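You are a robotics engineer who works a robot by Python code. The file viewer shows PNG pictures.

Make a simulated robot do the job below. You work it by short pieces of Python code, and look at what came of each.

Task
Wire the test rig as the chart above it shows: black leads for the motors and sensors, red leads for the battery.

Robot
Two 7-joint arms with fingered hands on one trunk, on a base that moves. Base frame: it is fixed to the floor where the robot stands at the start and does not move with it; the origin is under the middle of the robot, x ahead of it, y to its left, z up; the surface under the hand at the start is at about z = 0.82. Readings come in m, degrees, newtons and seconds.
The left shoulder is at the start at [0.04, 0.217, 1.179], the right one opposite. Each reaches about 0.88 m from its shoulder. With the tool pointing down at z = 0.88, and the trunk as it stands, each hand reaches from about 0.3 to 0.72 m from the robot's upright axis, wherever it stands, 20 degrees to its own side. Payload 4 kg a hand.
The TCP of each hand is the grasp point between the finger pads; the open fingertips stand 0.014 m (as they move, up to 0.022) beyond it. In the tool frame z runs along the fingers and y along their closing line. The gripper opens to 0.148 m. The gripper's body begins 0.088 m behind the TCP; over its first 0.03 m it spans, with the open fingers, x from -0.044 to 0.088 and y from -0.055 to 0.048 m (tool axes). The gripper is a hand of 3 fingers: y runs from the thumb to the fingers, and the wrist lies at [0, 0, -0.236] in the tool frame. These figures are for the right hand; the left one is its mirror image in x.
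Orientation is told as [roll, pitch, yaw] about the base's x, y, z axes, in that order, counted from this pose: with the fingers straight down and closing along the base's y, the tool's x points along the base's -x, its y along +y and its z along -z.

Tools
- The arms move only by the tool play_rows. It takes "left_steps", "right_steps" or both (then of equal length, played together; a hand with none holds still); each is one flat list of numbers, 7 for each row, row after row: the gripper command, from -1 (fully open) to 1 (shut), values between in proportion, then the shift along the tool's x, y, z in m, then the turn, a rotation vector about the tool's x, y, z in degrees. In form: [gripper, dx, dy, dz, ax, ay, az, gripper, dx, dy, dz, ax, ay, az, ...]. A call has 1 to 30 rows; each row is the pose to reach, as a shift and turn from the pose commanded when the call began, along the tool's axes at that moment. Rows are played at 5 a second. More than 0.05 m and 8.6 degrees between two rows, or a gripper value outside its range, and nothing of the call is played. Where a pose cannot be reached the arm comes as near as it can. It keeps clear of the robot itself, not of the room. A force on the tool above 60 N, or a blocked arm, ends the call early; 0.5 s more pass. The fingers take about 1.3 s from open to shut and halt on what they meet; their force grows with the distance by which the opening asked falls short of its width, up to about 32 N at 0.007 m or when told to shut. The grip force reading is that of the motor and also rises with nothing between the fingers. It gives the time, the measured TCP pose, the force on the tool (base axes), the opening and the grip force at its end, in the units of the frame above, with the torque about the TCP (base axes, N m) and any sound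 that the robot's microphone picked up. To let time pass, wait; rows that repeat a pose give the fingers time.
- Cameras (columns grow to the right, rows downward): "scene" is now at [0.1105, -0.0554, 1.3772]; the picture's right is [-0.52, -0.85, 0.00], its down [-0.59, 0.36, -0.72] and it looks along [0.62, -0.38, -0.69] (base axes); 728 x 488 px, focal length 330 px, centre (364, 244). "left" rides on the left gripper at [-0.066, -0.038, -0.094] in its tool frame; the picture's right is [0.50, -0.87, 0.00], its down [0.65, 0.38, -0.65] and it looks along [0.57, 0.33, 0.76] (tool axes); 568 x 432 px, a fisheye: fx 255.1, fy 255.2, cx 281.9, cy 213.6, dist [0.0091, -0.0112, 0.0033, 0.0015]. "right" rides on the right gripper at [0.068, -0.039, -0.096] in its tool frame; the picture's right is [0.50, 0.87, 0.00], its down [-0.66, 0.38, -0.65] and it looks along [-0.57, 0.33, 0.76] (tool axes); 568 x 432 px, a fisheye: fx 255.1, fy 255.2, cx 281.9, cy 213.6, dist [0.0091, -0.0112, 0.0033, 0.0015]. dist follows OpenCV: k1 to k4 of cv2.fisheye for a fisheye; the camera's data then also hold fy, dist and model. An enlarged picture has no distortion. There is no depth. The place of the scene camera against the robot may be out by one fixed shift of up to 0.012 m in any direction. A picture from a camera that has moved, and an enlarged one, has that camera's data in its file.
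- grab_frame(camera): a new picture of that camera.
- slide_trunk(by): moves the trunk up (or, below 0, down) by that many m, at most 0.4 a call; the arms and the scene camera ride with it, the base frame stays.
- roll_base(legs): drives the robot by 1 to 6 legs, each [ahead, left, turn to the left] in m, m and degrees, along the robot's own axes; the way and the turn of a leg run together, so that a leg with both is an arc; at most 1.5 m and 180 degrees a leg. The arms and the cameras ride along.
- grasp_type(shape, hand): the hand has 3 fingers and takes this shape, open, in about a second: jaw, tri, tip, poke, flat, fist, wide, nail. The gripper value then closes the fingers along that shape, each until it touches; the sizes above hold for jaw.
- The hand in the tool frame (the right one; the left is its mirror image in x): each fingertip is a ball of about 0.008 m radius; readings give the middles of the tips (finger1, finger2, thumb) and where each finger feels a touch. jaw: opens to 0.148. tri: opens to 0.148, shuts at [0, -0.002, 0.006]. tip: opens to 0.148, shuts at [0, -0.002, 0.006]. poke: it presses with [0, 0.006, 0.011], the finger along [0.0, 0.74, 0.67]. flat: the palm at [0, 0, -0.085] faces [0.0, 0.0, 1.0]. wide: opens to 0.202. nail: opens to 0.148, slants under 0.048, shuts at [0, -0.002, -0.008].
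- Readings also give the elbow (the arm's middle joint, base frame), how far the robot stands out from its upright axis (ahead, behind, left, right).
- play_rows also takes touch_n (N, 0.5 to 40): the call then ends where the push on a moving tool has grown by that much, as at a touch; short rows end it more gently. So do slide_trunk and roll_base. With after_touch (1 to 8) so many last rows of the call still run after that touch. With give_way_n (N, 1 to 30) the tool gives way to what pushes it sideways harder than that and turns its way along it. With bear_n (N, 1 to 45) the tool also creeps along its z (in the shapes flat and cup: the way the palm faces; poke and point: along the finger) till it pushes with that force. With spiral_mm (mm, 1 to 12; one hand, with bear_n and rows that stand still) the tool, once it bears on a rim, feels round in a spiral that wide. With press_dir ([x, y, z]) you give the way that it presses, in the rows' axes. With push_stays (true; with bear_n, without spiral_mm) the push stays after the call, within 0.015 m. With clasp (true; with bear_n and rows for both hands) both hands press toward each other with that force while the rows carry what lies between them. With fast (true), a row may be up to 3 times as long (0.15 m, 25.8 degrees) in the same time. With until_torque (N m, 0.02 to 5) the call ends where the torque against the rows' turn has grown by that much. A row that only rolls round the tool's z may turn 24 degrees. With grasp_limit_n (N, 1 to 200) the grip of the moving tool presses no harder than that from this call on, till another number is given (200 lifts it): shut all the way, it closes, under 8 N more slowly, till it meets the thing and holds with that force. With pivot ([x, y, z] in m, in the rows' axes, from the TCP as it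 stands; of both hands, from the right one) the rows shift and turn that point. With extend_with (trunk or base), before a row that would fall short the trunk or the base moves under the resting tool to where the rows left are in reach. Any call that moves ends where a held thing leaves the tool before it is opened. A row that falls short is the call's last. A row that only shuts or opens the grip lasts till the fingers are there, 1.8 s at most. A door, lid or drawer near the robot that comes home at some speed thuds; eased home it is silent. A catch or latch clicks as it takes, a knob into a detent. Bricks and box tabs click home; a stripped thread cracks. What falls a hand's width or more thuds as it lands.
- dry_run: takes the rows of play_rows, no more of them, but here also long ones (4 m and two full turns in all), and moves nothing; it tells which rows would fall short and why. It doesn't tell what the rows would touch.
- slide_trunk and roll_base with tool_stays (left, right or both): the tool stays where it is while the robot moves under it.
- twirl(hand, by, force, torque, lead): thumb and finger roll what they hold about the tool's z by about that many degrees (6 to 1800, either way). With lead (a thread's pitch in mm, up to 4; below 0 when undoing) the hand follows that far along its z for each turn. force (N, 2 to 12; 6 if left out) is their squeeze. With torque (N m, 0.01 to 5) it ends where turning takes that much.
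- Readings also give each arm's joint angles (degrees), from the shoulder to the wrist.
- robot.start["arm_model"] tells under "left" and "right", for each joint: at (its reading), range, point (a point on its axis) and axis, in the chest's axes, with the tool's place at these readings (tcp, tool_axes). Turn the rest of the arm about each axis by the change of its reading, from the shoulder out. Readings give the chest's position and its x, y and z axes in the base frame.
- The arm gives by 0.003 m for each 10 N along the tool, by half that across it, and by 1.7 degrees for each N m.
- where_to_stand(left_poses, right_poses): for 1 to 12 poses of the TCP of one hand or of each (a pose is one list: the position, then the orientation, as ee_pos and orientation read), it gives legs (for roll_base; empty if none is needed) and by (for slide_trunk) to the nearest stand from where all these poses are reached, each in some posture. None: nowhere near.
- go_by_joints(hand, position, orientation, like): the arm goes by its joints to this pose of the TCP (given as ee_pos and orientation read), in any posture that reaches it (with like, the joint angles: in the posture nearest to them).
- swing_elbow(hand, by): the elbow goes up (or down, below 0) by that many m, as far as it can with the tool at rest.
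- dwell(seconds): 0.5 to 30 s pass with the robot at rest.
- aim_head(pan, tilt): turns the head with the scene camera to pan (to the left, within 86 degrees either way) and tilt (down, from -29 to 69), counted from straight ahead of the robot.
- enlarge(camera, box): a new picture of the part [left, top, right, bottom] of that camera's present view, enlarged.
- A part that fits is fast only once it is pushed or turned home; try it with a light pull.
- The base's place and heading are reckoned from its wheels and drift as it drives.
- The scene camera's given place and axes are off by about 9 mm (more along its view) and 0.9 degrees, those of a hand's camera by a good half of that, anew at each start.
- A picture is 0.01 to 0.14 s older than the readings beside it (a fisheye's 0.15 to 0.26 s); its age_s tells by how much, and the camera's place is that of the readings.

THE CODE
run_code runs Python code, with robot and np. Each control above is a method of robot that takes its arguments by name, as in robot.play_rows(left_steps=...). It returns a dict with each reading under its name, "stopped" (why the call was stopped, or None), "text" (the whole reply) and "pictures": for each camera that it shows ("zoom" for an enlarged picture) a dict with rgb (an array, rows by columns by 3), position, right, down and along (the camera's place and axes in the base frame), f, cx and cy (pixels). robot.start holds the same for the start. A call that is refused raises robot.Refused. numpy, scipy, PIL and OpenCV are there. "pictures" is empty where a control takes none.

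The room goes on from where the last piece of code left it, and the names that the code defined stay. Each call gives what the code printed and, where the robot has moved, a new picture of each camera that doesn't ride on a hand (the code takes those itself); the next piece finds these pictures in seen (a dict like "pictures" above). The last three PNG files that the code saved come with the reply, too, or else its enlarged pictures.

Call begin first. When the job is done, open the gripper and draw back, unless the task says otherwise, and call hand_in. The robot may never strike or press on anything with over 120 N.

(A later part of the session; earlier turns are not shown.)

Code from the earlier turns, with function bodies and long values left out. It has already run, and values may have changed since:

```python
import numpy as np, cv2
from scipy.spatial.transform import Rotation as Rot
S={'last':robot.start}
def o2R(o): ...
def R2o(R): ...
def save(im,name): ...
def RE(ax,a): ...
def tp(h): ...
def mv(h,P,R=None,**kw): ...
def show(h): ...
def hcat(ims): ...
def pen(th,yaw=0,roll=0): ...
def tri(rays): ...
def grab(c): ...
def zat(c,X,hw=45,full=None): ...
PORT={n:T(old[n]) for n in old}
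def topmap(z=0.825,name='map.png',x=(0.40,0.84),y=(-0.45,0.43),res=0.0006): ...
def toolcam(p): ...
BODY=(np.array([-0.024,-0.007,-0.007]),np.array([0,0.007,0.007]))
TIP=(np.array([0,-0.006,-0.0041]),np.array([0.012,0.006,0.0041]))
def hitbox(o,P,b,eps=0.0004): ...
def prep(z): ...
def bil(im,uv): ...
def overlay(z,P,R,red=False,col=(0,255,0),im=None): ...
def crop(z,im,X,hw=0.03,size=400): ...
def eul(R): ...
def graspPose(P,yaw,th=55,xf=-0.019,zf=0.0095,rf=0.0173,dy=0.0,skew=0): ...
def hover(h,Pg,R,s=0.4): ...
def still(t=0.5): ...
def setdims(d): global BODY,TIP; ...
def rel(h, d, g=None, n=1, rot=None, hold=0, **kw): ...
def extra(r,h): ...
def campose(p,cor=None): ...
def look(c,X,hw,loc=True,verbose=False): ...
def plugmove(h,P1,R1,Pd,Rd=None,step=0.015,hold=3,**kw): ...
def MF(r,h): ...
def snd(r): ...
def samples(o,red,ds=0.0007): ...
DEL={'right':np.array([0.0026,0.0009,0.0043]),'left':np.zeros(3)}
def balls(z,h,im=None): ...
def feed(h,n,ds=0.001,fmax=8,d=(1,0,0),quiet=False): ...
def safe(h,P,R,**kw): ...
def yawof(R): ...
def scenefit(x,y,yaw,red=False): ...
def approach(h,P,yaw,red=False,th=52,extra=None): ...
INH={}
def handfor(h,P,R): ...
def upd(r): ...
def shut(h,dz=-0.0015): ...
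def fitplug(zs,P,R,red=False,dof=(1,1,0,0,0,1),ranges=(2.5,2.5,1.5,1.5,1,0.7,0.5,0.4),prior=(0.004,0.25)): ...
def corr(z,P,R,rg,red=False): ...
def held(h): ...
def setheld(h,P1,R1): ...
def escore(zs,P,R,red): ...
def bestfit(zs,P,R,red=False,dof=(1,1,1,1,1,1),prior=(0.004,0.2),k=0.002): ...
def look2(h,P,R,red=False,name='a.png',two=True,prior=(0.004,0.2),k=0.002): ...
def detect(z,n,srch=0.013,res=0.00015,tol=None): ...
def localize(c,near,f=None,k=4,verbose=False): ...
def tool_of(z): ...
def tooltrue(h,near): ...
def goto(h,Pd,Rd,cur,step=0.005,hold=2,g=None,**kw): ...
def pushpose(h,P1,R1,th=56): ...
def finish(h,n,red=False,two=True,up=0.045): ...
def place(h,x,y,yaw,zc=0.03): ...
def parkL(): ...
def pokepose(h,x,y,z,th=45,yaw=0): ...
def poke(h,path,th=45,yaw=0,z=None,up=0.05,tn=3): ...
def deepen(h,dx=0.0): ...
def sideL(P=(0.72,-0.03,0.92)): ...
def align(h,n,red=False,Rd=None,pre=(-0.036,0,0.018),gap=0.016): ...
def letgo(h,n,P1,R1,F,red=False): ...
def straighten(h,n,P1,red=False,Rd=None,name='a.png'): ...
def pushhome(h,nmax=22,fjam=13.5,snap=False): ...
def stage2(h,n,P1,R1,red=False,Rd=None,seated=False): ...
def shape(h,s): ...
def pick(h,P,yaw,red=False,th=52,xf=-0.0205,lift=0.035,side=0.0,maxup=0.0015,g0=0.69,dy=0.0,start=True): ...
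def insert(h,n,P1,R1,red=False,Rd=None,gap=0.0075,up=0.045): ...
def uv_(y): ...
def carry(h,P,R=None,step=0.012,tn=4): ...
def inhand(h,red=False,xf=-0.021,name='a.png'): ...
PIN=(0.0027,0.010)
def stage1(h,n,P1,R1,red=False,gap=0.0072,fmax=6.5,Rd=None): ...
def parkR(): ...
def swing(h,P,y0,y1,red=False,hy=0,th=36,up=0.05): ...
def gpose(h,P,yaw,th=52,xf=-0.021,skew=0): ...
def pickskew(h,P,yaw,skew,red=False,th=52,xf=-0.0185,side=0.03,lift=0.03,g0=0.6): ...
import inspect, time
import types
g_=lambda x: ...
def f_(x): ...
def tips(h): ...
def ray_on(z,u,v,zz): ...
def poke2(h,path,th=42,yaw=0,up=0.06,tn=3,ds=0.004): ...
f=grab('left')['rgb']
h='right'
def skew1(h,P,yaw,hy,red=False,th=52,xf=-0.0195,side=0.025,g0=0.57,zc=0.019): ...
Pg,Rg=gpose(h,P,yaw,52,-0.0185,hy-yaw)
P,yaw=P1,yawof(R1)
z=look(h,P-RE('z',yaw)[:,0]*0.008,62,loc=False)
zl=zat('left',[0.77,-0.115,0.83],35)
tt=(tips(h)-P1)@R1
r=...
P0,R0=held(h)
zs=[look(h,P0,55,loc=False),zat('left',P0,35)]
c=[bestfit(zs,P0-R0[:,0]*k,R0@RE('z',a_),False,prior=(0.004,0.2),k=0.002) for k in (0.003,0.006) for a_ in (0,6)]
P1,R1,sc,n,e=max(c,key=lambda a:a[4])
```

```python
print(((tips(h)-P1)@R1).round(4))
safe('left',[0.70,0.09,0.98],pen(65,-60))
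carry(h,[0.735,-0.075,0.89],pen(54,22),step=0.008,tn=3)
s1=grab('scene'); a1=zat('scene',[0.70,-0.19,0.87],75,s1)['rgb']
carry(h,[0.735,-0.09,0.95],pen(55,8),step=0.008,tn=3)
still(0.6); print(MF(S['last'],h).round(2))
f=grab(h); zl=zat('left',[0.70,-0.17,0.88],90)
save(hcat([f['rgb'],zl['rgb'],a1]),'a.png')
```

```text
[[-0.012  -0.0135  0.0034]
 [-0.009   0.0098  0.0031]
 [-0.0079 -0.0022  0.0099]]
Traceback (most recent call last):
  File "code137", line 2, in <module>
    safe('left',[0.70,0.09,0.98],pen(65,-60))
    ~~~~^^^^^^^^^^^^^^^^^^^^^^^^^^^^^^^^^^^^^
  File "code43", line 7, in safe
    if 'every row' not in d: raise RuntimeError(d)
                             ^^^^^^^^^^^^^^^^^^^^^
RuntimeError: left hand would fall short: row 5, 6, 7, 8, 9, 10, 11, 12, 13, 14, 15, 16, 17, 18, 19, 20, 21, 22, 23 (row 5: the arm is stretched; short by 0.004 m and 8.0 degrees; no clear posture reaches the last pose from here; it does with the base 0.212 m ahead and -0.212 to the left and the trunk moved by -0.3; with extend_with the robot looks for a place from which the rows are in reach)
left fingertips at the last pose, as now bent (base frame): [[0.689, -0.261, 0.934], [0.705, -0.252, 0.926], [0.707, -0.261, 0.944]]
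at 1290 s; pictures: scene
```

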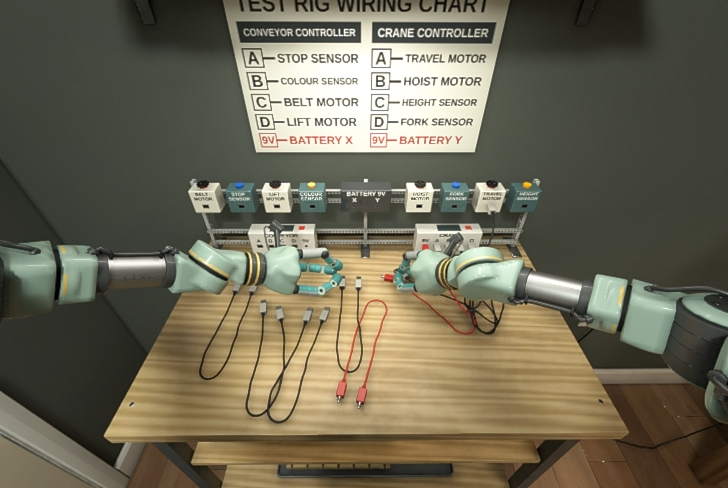

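```python
import dis, builtins
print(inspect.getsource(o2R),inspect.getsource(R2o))
def gl(co):
    out={i.argval for i in dis.get_instructions(co) if i.opname=='LOAD_GLOBAL'}
    for k in co.co_consts:
        if isinstance(k,types.CodeType): out|=gl(k)
    return out
use={}
for k,v in list(globals().items()):
    if isinstance(v,types.FunctionType) and v.__globals__ is globals():
        for g__ in gl(v.__code__):
            if g__ in globals() and not isinstance(globals()[g__],(types.FunctionType,types.ModuleType,type)): use.setdefault(g__,[]).append(k)
print({k:v[:5] for k,v in use.items()})
```

```text
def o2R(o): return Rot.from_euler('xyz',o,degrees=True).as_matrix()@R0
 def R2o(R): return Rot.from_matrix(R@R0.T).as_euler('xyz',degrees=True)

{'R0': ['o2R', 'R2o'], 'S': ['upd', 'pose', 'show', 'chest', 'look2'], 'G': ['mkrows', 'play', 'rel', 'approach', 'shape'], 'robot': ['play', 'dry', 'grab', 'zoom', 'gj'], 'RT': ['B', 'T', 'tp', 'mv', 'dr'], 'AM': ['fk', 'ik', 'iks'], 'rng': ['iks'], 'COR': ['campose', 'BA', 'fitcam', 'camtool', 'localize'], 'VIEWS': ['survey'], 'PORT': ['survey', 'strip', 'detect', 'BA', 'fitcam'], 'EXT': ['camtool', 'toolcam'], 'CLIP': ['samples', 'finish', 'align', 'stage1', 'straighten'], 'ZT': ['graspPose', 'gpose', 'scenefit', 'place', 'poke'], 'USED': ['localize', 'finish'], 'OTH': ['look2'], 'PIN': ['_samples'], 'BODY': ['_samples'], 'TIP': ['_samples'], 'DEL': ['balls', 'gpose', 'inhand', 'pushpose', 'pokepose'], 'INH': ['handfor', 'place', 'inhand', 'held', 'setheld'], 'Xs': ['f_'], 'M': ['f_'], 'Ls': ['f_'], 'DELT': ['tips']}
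at 1290 s; pictures: none, as the robot has not moved
```

```python
def o2R(o): return Rot.from_euler('xyz',o,degrees=True).as_matrix()@np.diag([-1.,1,-1])
def R2o(R): return Rot.from_matrix(R@np.diag([-1.,1,-1])).as_euler('xyz',degrees=True)
R0=np.diag([-1.,1,-1])
show('right'); show('left')
assert np.abs(tp('right')[1]-toolcam(grab('right'))[1]).max()<0.03 and np.abs(tp('left')[1]-pen(65,-65)).max()<0.03
safe('left',[0.70,0.09,0.98],pen(65,-60))
carry(h,[0.735,-0.075,0.89],pen(54,22),step=0.008,tn=3)
s1=grab('scene'); a1=zat('scene',[0.70,-0.19,0.87],75,s1)['rgb']
carry(h,[0.735,-0.09,0.95],pen(55,8),step=0.008,tn=3)
still(0.6); print(MF(S['last'],h).round(2))
f=grab(h); zl=zat('left',[0.70,-0.17,0.88],90)
save(hcat([f['rgb'],zl['rgb'],a1]),'a.png')
```

```text
right T pos [ 0.753  -0.0971  0.8534] ori [-51.7  -0.2 123. ] F [ 0.3  0.1 -0.1] w 0.0042 gf 19.7 elbow [ 0.41 -0.39  1.08] q [70.0, 32.6, -92.5, 83.9, 50.0, -33.8, -129.4]
left T pos [0.6987 0.0581 0.9093] ori [-65.1  -0.2  25.2] F [ 0.4 -0.4 -0.2] w 0.0076 gf 0.0 elbow [0.42 0.41 1.15] q [84.2, 37.7, -115.7, 83.9, 7.9, 17.4, -116.2]
carry [ 0.735 -0.075  0.89 ] [-0.6 -1.   0.3] 0.0037
carry [ 0.735 -0.09   0.95 ] [0.2 0.4 0.1] 0.0038
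[ 0.16  0.08 -0.08]
at 1298 s; pictures: scene, a.png
```

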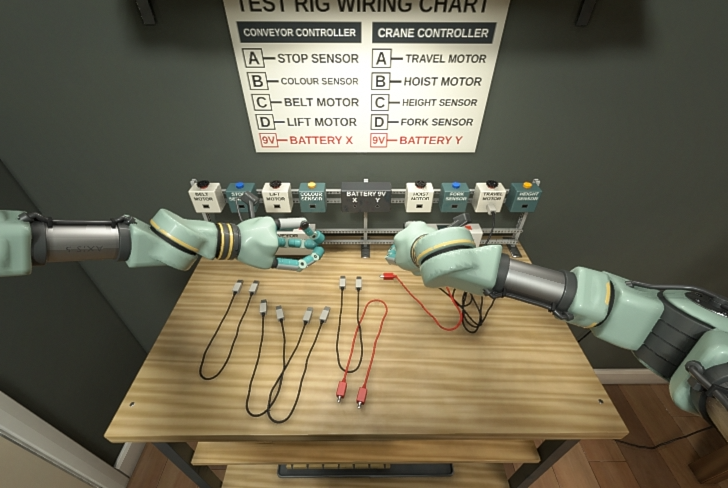

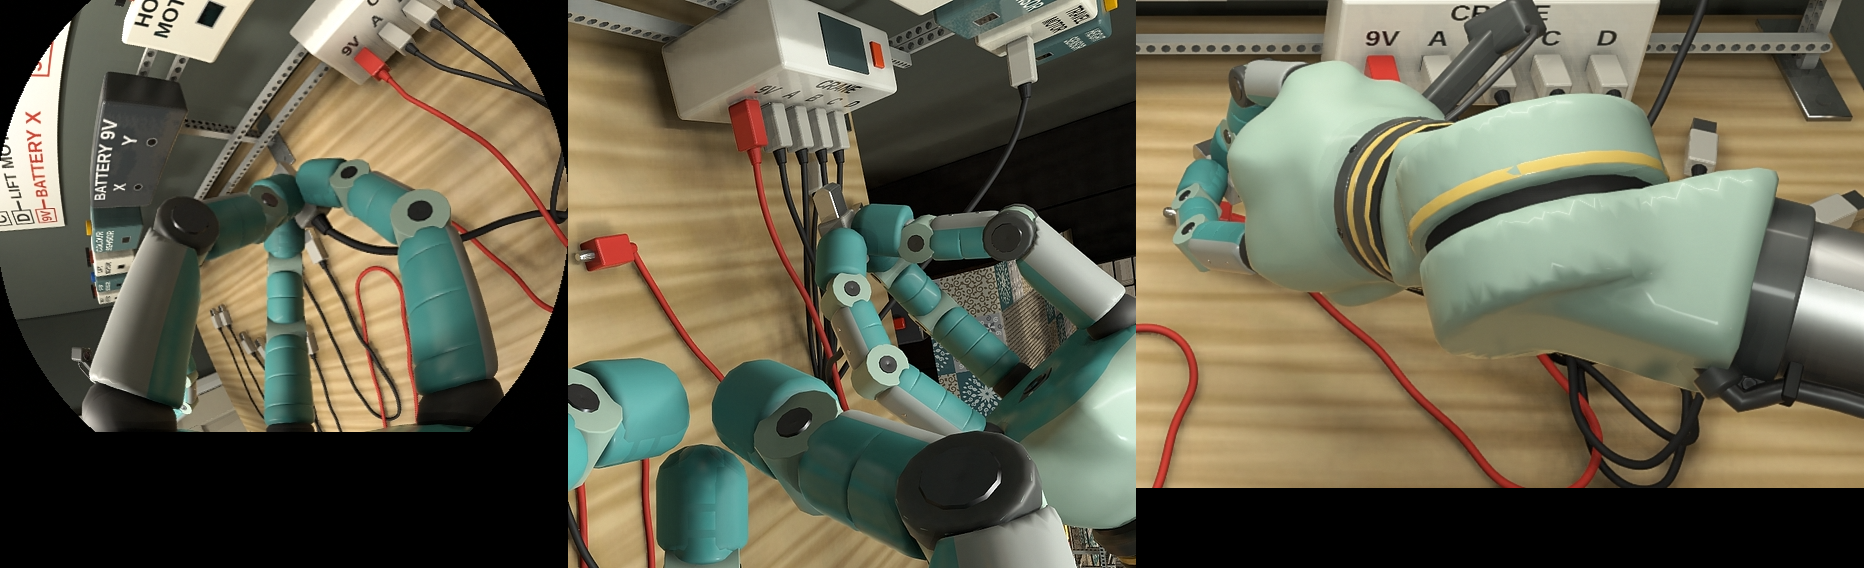

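```python
safe('left',[0.72,0.085,1.035],pen(65,-65))
Ph,Rh=handfor(h,PORT['hoist']+[-0.05,0.01,0.0],np.eye(3)); carry(h,Ph,Rh,step=0.008,tn=3)
P1,R1=align(h,'hoist',False,pre=(-0.036,0,0.003),gap=0.016)
```

```text
carry [ 0.76  -0.119  0.998] [-0.8  0.5 -0.3] 0.0029
STOP stopped in row 2 (right hand): the held thing left the tool; the commanded pose is now the measured one
plug [ 0.7876 -0.1296  0.9925] [ 2.3 -0.7  2.1] 0.93 85 2.48
inhand [ 0.0135  0.001  -0.0087] [ 2.8 -1.1  7.8]
plug [ 0.805  -0.1275  0.9865] [3.4 3.9 1. ] 0.97 89 3.26
inhand [ 0.0115  0.0016 -0.0064] [6.1 2.7 8.7]
off [-0.0198  0.0014  0.0025] [0.5 0.1 0. ] 0.002
plug [ 0.806  -0.1291  0.9841] [2.2 4.3 2.3] 0.87 100 3.5
inhand [ 0.0092  0.0016 -0.0065] [ 8.5  6.7 11.6]
off [-0.0188 -0.0002  0.0001] nose [-0.0069  0.0002 -0.0007] [0.1 0.4 0.1]
right T pos [ 0.7965 -0.1282  0.989 ] ori [-59.7   5.6  81. ] F [0.6 0.2 0.1] w 0.002 gf 20.3 elbow [ 0.45 -0.32  1.09] q [72.7, 20.5, -77.5, 88.2, 44.6, -97.2, -78.6]
at 1308 s; pictures: scene, b.png, a.png
```

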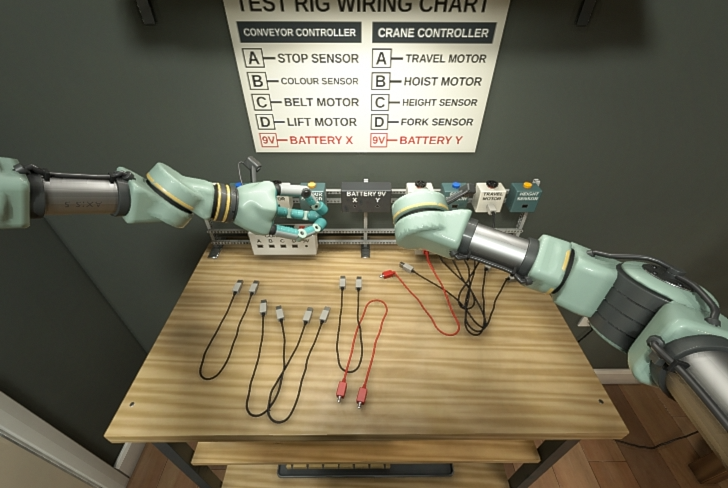

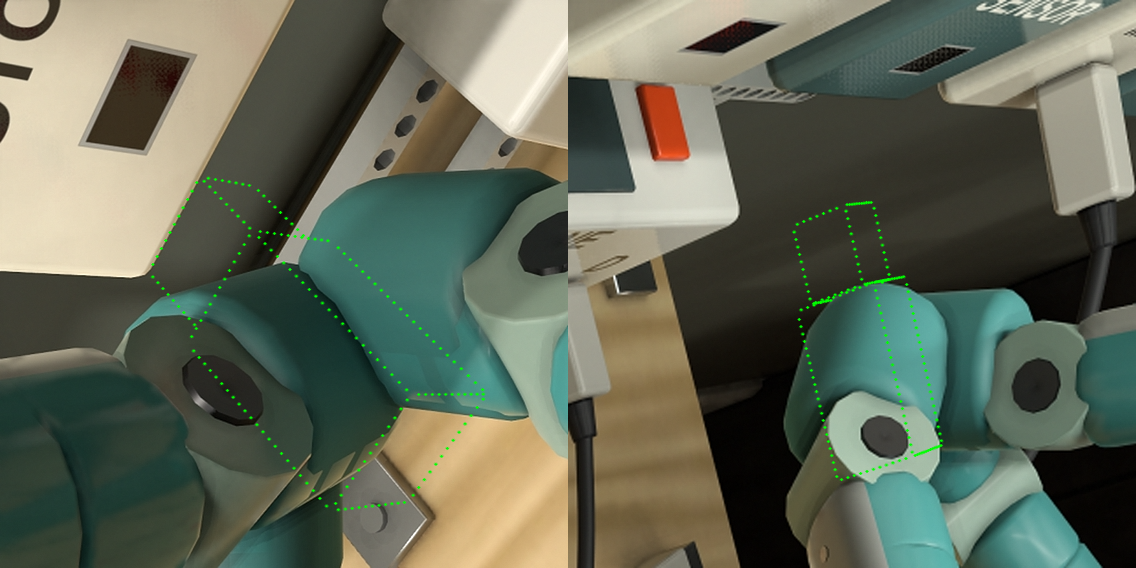

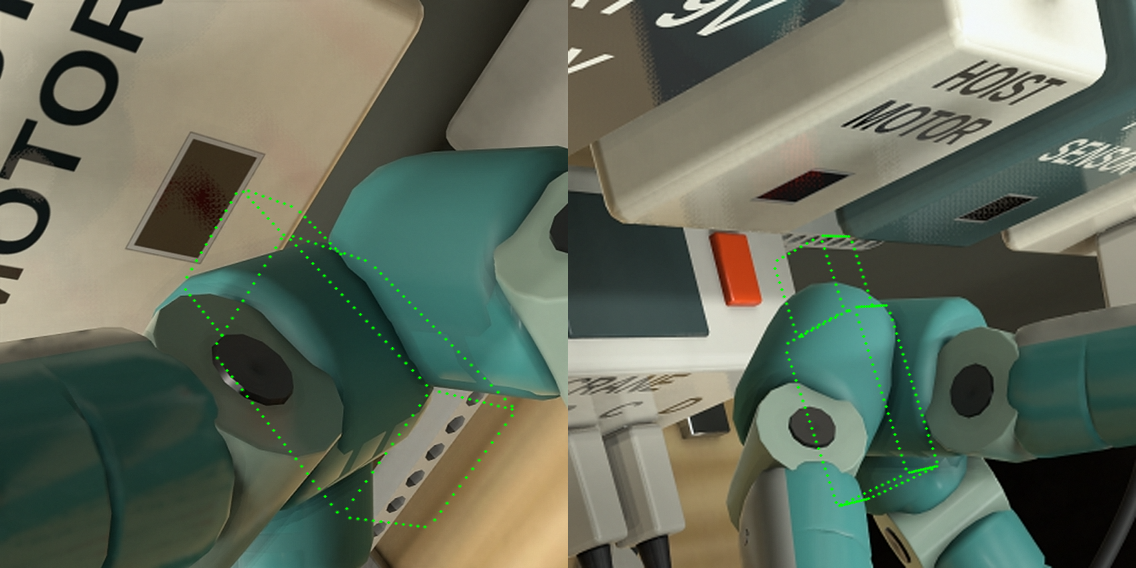

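```python
print(S['last'].get('heard'))
_safe=safe
def safe(h,P,R,**kw):
    r=_safe(h,P,R,**kw)
    if r['stopped'] and 'touch_n' not in kw: raise RuntimeError(r['stopped'])
    return r
rel(h,[-0.05,0,0.03],n=4,g=0.6); safe(h,[0.68,-0.14,1.08],pen(56)); parkR()
safe('left',[0.66,0.13,1.03],pen(62,-45)); still(0.5)
im=topmap(y=(-0.42,0.06),x=(0.54,0.86),res=0.00035)
save(zat('left',[0.72,-0.17,0.85],60)['rgb'],'a.png')
```

```text
None
at 1316 s; pictures: scene, map.png, a.png
```

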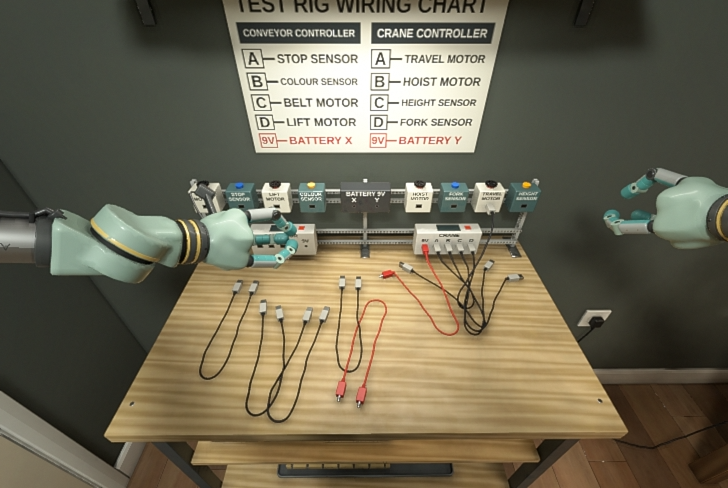

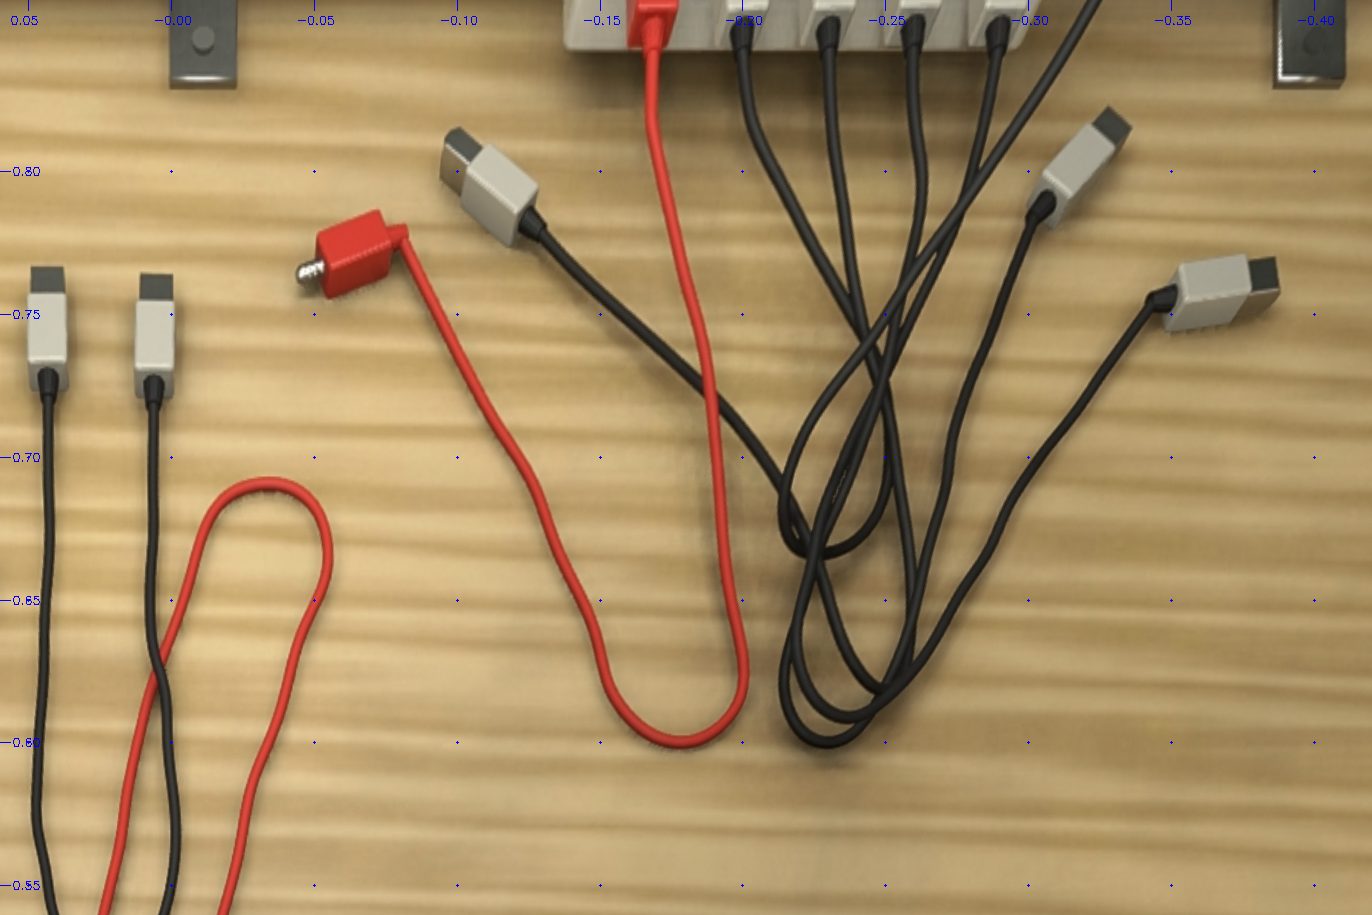

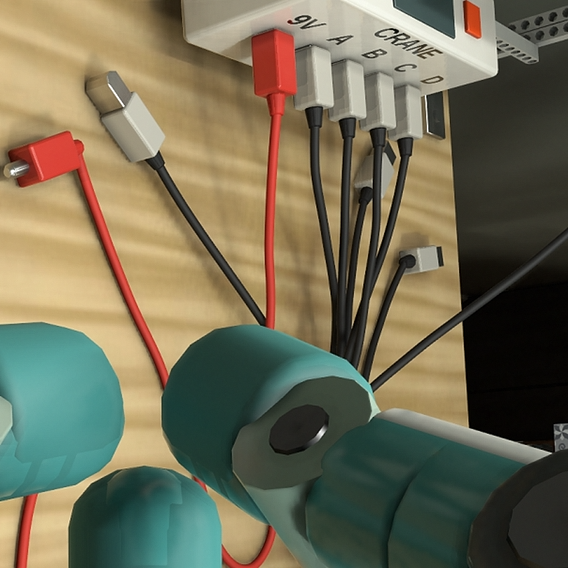

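```python
print(BODY,TIP,PIN)
safe('left',[0.72,0.0,0.92],pen(62,-55)); still(0.6)
Pp=np.array([0.797,-0.108,0.826])
zl=zat('left',Pp,32); zs_=zat('scene',Pp-[0.005,0.005,0],40)
c=[bestfit([zl,zs_],Pp,RE('z',42)@RE('x',ro),False,dof=(1,1,1,1,1,1),k=0.003,prior=(0.006,0.2)) for ro in (0,90)]
for k in c: print(k[0].round(4),eul(k[1]),k[2:])
P1,R1=max(c,key=lambda a:a[4])[:2]
save(hcat([zl['rgb'],overlay(zl,P1,R1),crop(zs_,overlay(zs_,P1,R1),P1,0.03,568)]),'a.png')
```

```text
(array([-0.0241 , -0.00695, -0.00605]), array([0.     , 0.00695, 0.00605])) (array([ 0.     , -0.00595, -0.00405]), array([0.0107 , 0.00595, 0.00405])) (0.0027, 0.01)
[ 0.7981 -0.1052  0.8255] [-0.5  0.8 49.4] (0.8045540796963947, 527, np.float32(4.65309))
[ 0.7982 -0.1051  0.8254] [87.9 -0.4 49.2] (0.8443223443223443, 546, np.float32(5.0655026))
at 1318 s; pictures: scene, a.png
```

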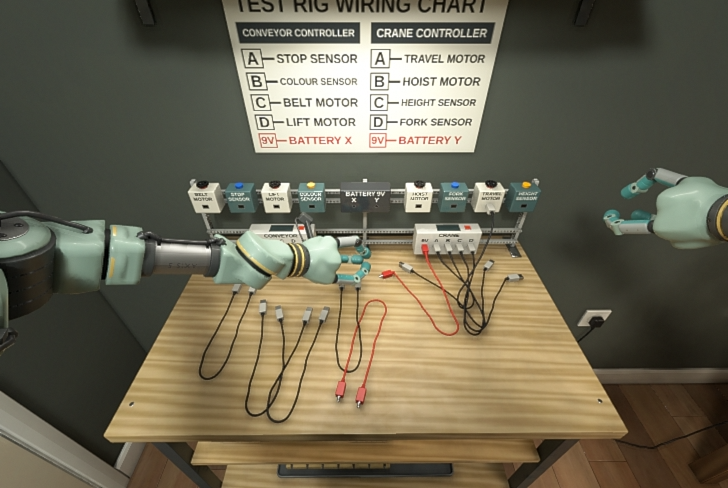

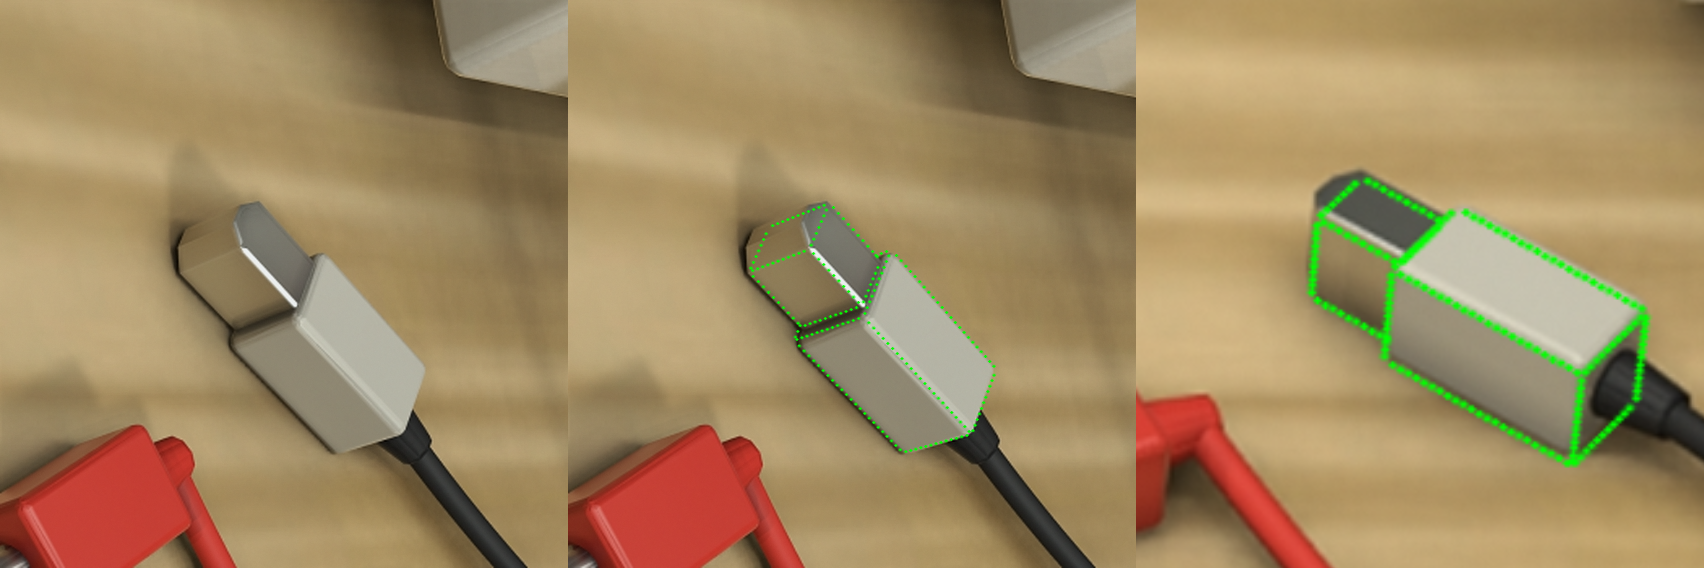

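```python
safe('left',[0.68,0.10,1.02],pen(62,-45)); parkL()
im=topmap(y=(-0.10,0.42),x=(0.42,0.84),res=0.0005)
h='left'
P,yaw,img=scenefit(0.742,0.283,0)
P,yaw=approach(h,P,yaw,False,extra=img); show(h)
```

```text
scene [0.74   0.2825 0.825 ] [ 0.   0.  -2.2] 0.91 266
flat [0.7398 0.2821 0.825 ] [ 0.   0.  -3.4] 0.97 239
free [0.741  0.2815 0.8241] [ 1.5 -3.1 -1.6] 0.95 256
left T pos [0.6971 0.3171 0.8885] ori [-52.   -0.2  87.8] F [ 0.8  0.9 -0.2] w 0.0299 gf 0.1 elbow [0.34 0.5  1.17] q [89.4, 56.7, -119.4, 107.1, 29.9, -51.2, -73.3]
at 1326 s; pictures: scene, map.png, a.png
```

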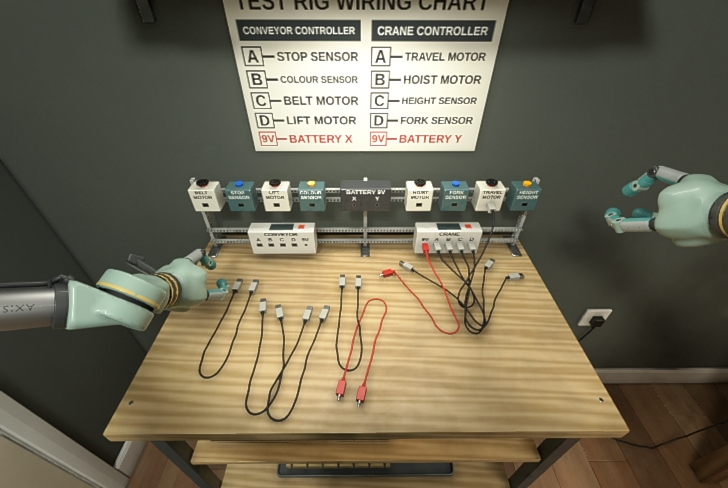

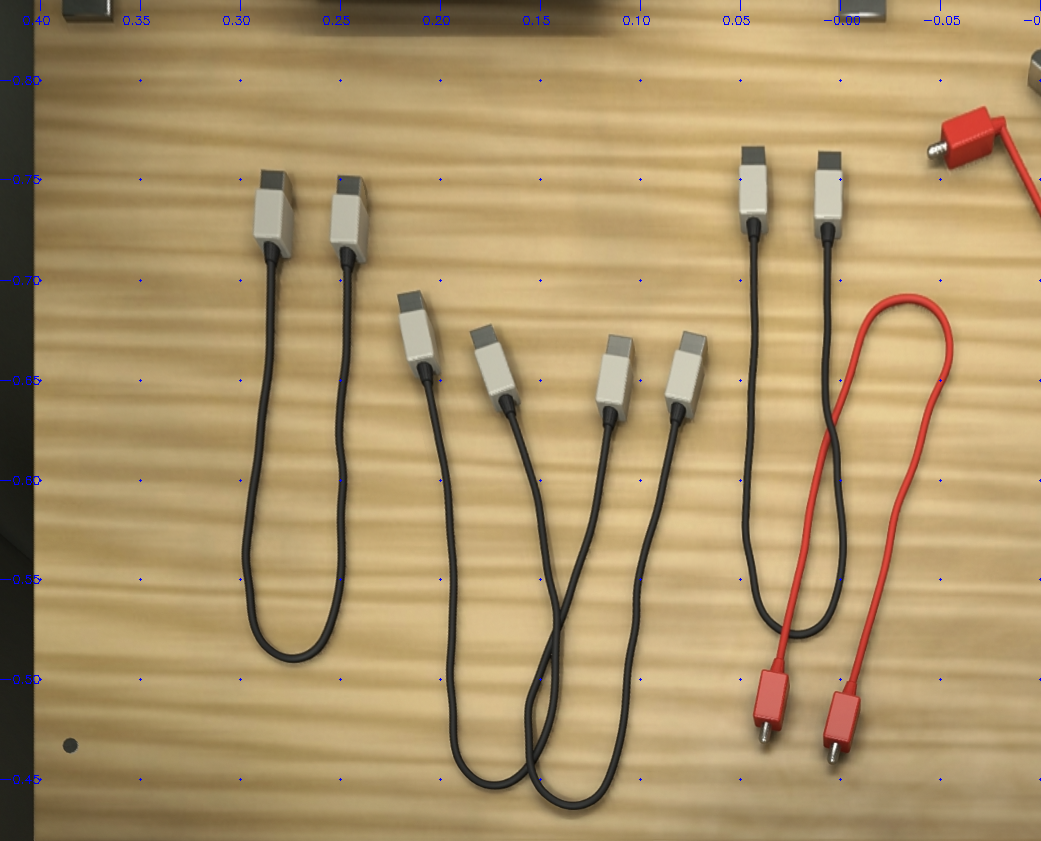

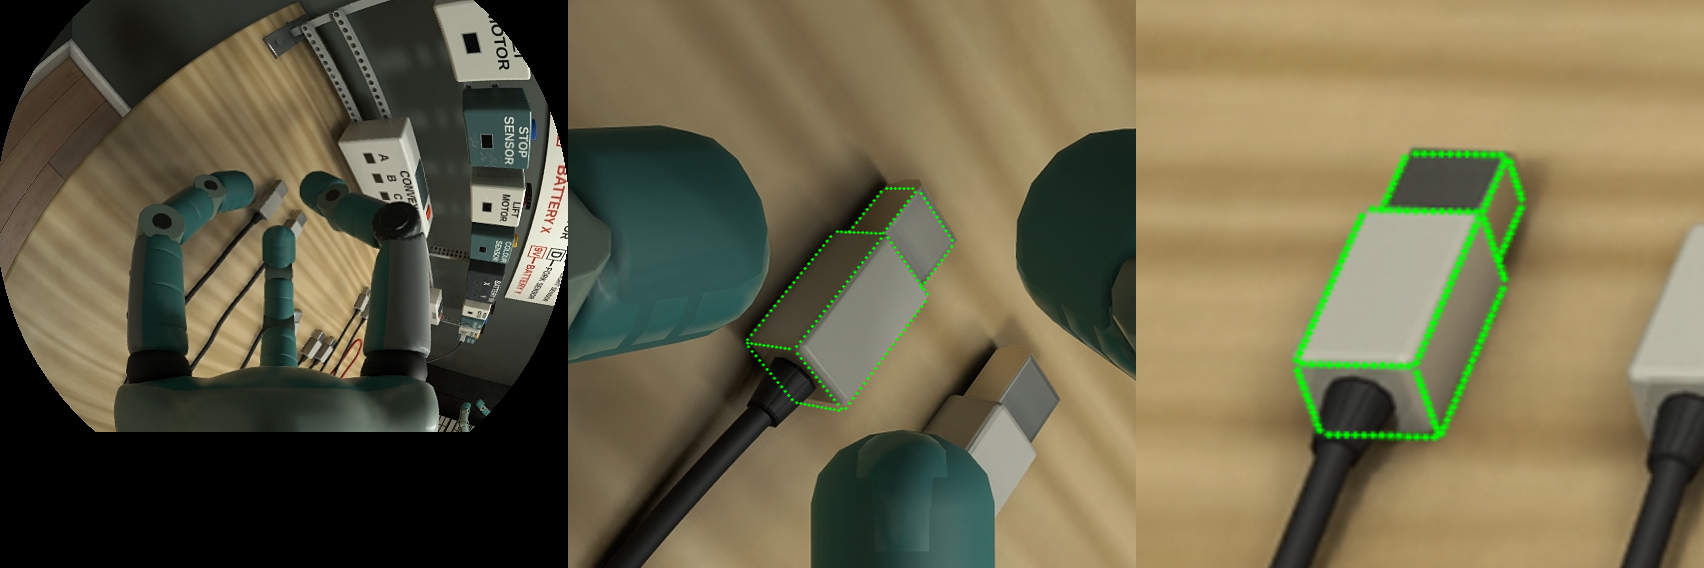

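```python
def ft(h):
    r=S['last']; t=np.array(r[h+'_fingertips']); return 'w %.4f f %.1f r=%s z=%s F=%s touch=%s'%(r[h+'_width'],r[h+'_finger_force'],np.hypot(t[:,0],t[:,1]).round(4),t[:,2].round(4),MF(r,h).round(1),r.get(h+'_touch'))
def down(h,P,yaw,red=False,th=52,xf=-0.0205,g0=0.69,start=True):
    Pg,Rg=gpose(h,P,yaw,th,xf)
    if start: mv(h,Pg+[0,0,0.04],Rg,g=g0); mv(h,Pg+[0,0,0.015],Rg)
    still(0.6)
    z=look(h,P-RE('z',yaw)[:,0]*0.008,62,loc=False)
    P1,R1,sc,n=fitplug([z],P,RE('z',yaw),red,ranges=(2.5,2,1.5,1,.7,.5,.4)); print('low',P1.round(4),eul(R1),round(sc,2),n)
    if np.linalg.norm(P1-P)>0.004 or sc<0.7: save(overlay(z,P1,R1,red),'a.png'); raise RuntimeError('plug moved')
    Pg,_=gpose(h,P1,yaw,th,xf); d=Pg-toolcam(z)[0]
    rel(h,[d[0],d[1],0],hold=1); r=rel(h,[0,0,d[2]-0.003],n=9,touch_n=2.5); still()
    z=look(h,P1-RE('z',yaw)[:,0]*0.008,62,loc=False)
    P2,R2,sc,n=fitplug([z],P1,R1,red,dof=(1,1,0,0,0,1),ranges=(2,1.5,1,.7,.5,.4))
    e=RE('z',-yaw)@(toolcam(z)[0]-gpose(h,P2,yaw,th,xf)[0]); print('down at',e.round(4),eul(R2),ft(h))
    save(hcat([grab(h)['rgb'],overlay(z,P2,R2,red)]),'b.png')
    return P2,R2,e,Pg
P2,R2,e,Pg=down(h,P,yaw)
r=rel(h,RE('z',yaw)@np.array([-e[0],-e[1],0])*0.8,g=0.76,hold=3)
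r=rel(h,[0,0,-0.005],n=8,touch_n=2.5); still(); print(round(toolcam(grab(h))[0][2]-Pg[2],4),ft(h))
ims=[]
for g in (0.785,0.81,0.835,0.86,0.9):
    r=rel(h,[0,0,0],g=g,hold=5,grasp_limit_n=32); print(g,round(toolcam(grab(h))[0][2]-Pg[2],4),ft(h))
    if g in (0.785,0.835,0.9): ims.append(look(h,P2-R2[:,0]*0.01,45,loc=False)['rgb'])
save(hcat(ims),'a.png')
```

```text
low [0.7399 0.2827 0.825 ] [ 0.   0.  -3.9] 0.99 148
STOP stopped in row 9 (left hand): the force on the tool changed by as much as was asked; the commanded pose now lies on the row's line, as far along as the tool got
down at [0.0003 0.0013 0.0002] [ 0.   0.  -2.9] w 0.0231 f 0.0 r=[0.0189 0.0195 0.0199] z=[0.0064 0.006  0.0061] F=[0.1 0.1 1.1] touch=None
STOP stopped in row 7 (left hand): the force on the tool changed by as much as was asked; the commanded pose now lies on the row's line, as far along as the tool got
0.0001 w 0.0172 f 0.1 r=[0.0177 0.0174 0.0173] z=[0.0055 0.0062 0.0056] F=[ 0.2 -0.7  2.5] touch=[[-0.0157, 0.0147, 0.0092], [0.0218, 0.011, 0.0031], None]
0.785 0.0003 w 0.0155 f 0.0 r=[0.0162 0.0163 0.0163] z=[0.0063 0.0068 0.0057] F=[-0.4 -0.6  2.3] touch=[[-0.0066, 0.008, 0.0061], [0.0136, 0.0099, 0.004], None]
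0.81 0.0002 w 0.0135 f 0.1 r=[0.0162 0.0158 0.0146] z=[0.0063 0.0054 0.0057] F=[-0.6 -0.3  1.3] touch=[[-0.0077, 0.0072, 0.0061], [0.0103, 0.0081, 0.0068], None]
0.835 0.0001 w 0.0122 f 0.0 r=[0.0148 0.0149 0.0138] z=[0.0063 0.0064 0.006 ] F=[-0.5 -0.3  1.2] touch=[[-0.0068, 0.0073, 0.0052], [0.0087, 0.007, 0.0064], None]
0.86 -0.0 w 0.0105 f 0.0 r=[0.0145 0.0145 0.0138] z=[0.0058 0.0061 0.006 ] F=[-0.6 -0.4  1.2] touch=[[-0.0074, 0.0065, 0.0064], [0.0073, 0.0072, 0.0061], None]
0.9 -0.0 w 0.0072 f 0.1 r=[0.0153 0.0144 0.0111] z=[0.0057 0.0067 0.0057] F=[-0.1  0.   0.9] touch=[[-0.0067, 0.0062, 0.0068], [0.0076, 0.0056, 0.0064], None]
at 1344 s; pictures: scene, b.png, a.png
```

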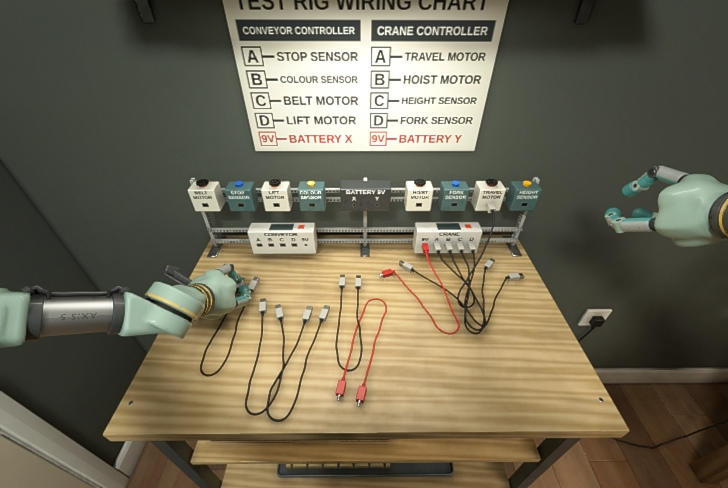

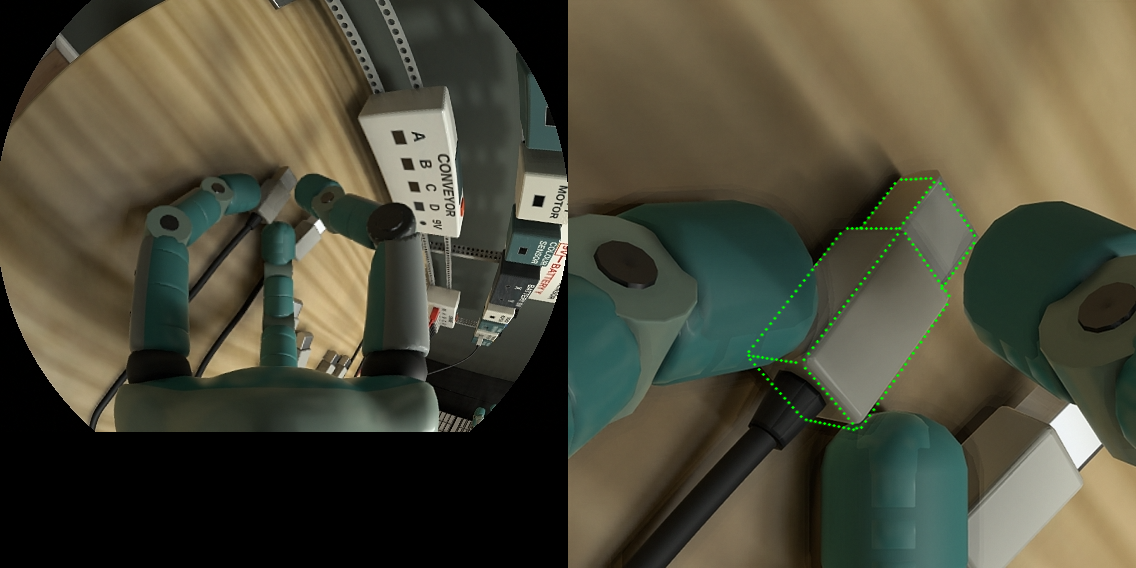

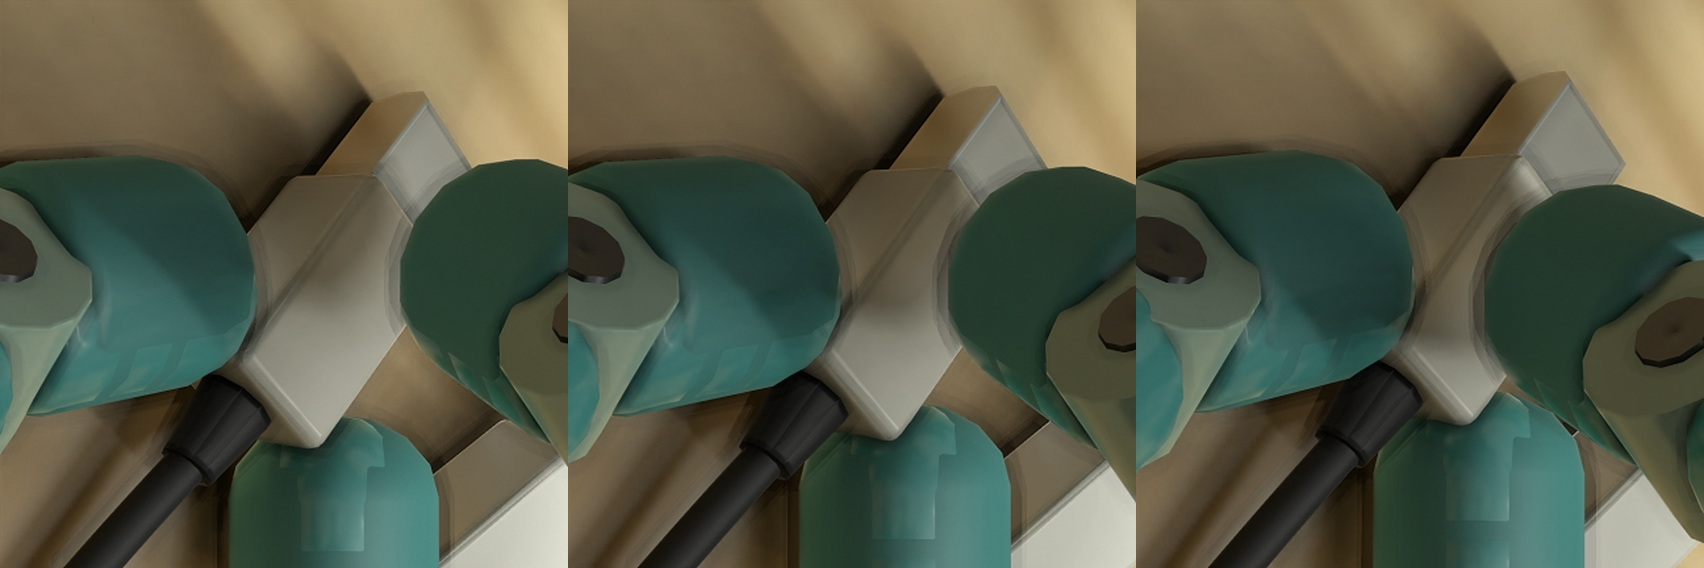

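```python
def ih(h,red=False,x0=0.02):
    f=grab(h); Pt,Rt=toolcam(f); p0=pen(56).T@np.array([x0,-0.0012,-0.0138])+DEL[h]-DEL['right']; z=zat(h,Pt+Rt@p0,50,f)
    P1,R1,sc,n,e=bestfit([z],Pt+Rt@p0,Rt@pen(54).T,red,prior=(0.002,0.1),k=0.002)
    INH[h]=(Rt.T@(P1-Pt),Rt.T@R1); print('  inhand',(pen(56)@INH[h][0]).round(4),eul(pen(56)@INH[h][1]),round(sc,2),n); return overlay(z,P1,R1,red)
ims=[ih(h)]
r=rel(h,[0,0,0.02],n=4,hold=3); print(ft(h)); ims.append(ih(h))
still(5); print(ft(h)); ih(h)
r=rel(h,[0,0,0],g=0.95,hold=5,grasp_limit_n=12); print(ft(h)); ih(h)
r=rel(h,[0,0,0],g=1,hold=5,grasp_limit_n=12); print(ft(h)); ims.append(ih(h))
still(5); print(ft(h)); ih(h)
save(hcat(ims),'a.png')
```

```text
inhand [ 0.0184  0.0017 -0.0147] [-15.1   1.3  -7.5] 0.95 92
w 0.0076 f 0.0 r=[0.0131 0.0145 0.0111] z=[0.007  0.0075 0.0057] F=[-0.1 -0.2 -0.1] touch=[[-0.0069, 0.0066, 0.0069], [0.007, 0.0072, 0.0075], None]
  inhand [ 0.0197  0.0012 -0.0083] [ 1.7  2.6 -6.5] 0.9 82
w 0.0077 f 0.1 r=[0.0132 0.0135 0.0111] z=[0.0056 0.005  0.0057] F=[-0.   0.  -0.2] touch=[[-0.0076, 0.0062, 0.007], [0.0067, 0.0054, 0.0057], None]
  inhand [ 0.0196  0.0007 -0.009 ] [ 0.4  2.9 -5.7] 0.96 75
w 0.0067 f 12.0 r=[0.0135 0.0124 0.0062] z=[0.0056 0.0062 0.0028] F=[-0.1 -0.1 -0.2] touch=[[-0.0077, 0.003, 0.006], [0.0069, 0.0031, 0.006], [-0.0002, -0.0013, 0.0066]]
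  inhand [ 0.0199 -0.0009 -0.0128] [12.2 -0.  -2.7] 0.89 66
w 0.0067 f 11.6 r=[0.0119 0.0124 0.0042] z=[0.006  0.0062 0.003 ] F=[ 0.2  0.  -0.1] touch=[[-0.0069, 0.0043, 0.0066], [0.0068, 0.0043, 0.0059], [-0.0001, -0.0003, 0.0068]]
  inhand [ 0.0198 -0.0021 -0.0134] [ 7.8 -1.  -6.2] 0.91 67
w 0.0069 f 11.6 r=[0.0119 0.0126 0.0054] z=[0.006  0.0059 0.0027] F=[0.1 0.1 0.1] touch=[[-0.0067, 0.0044, 0.0058], [0.0079, 0.005, 0.0055], [-0.0001, -0.0009, 0.007]]
  inhand [ 0.0192 -0.002  -0.0133] [ 5.9  3.1 -6.8] 0.86 66
at 1359 s; pictures: scene, a.png
```

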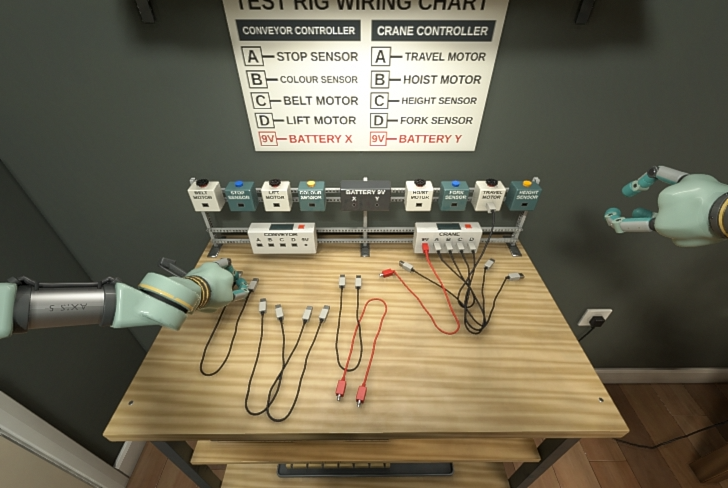

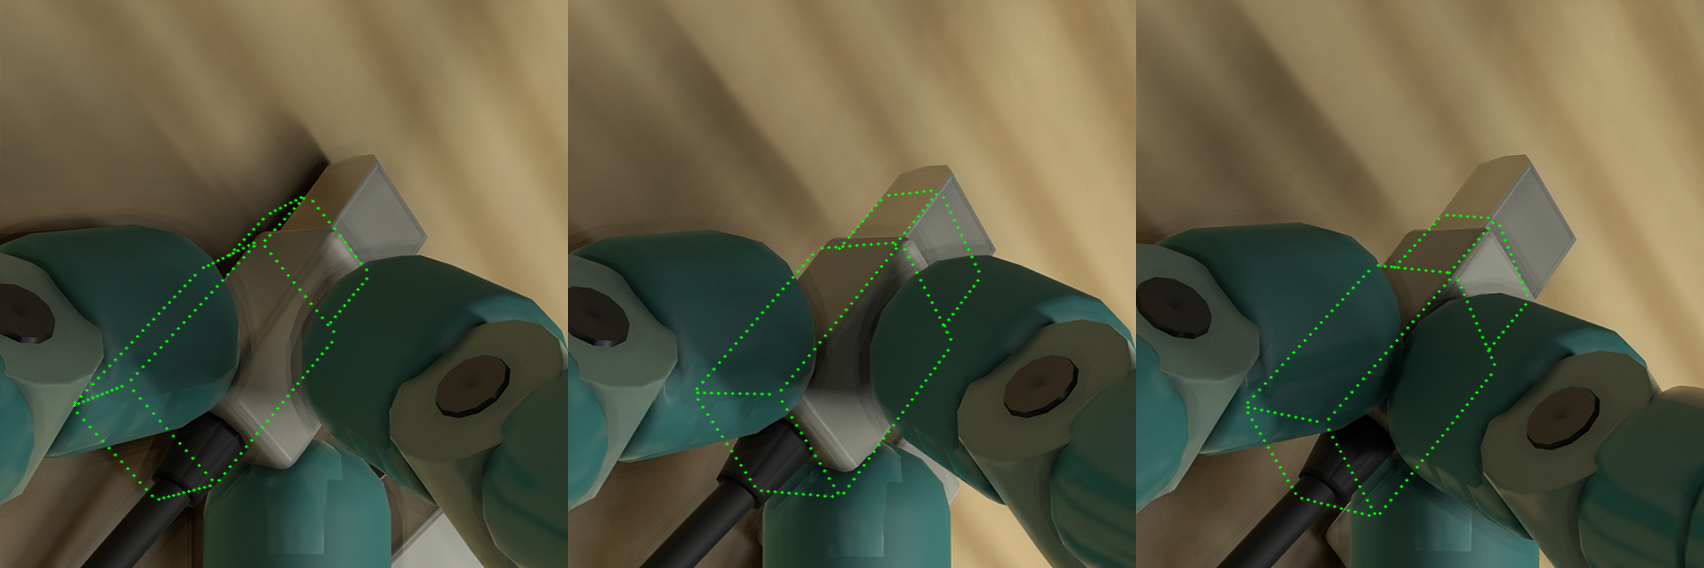

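```python
def avg(h,n=4):
    o=[]
    for i in range(n):
        r=still(0.5); t=np.array(r[h+'_fingertips']); tc=r.get(h+'_touch') or [None]*3
        o.append(np.r_[r[h+'_width'],r[h+'_finger_force']/1000,np.hypot(t[:2,0],t[:2,1]).mean(),-t[2,1],t[2,2],(tc[2] or [np.nan]*3)[1:]])
    return (np.mean(o,0)*1000).round(1)
ims=[]; X0=toolcam(grab(h))[0]+[0.012,0,-0.014]
print('w f rf rt zt touch_y touch_z'); print(12,avg(h)); ims.append(zat(h,X0,40)['rgb'])
for lim in (20,8):
    rel(h,[0,0,0],g=1,hold=4,grasp_limit_n=lim); print(lim,avg(h)); print(lim,avg(h)); ims.append(zat(h,X0,40)['rgb'])
save(hcat(ims),'a.png')
```

```text
w f rf rt zt touch_y touch_z
12 [ 7.3 12.  13.1  5.4  2.7 -1.   6.9]
20 [ 6.7 19.8 12.7  4.3  3.3  0.2  6. ]
20 [ 6.8 20.  12.8  4.6  3.4  0.1  5.8]
8 [ 7.8  7.8 12.7  7.2  4.5 -1.1  7.9]
8 [ 7.8  8.1 12.7  7.2  4.5 -1.1  8. ]
at 1372 s; pictures: scene, a.png
```

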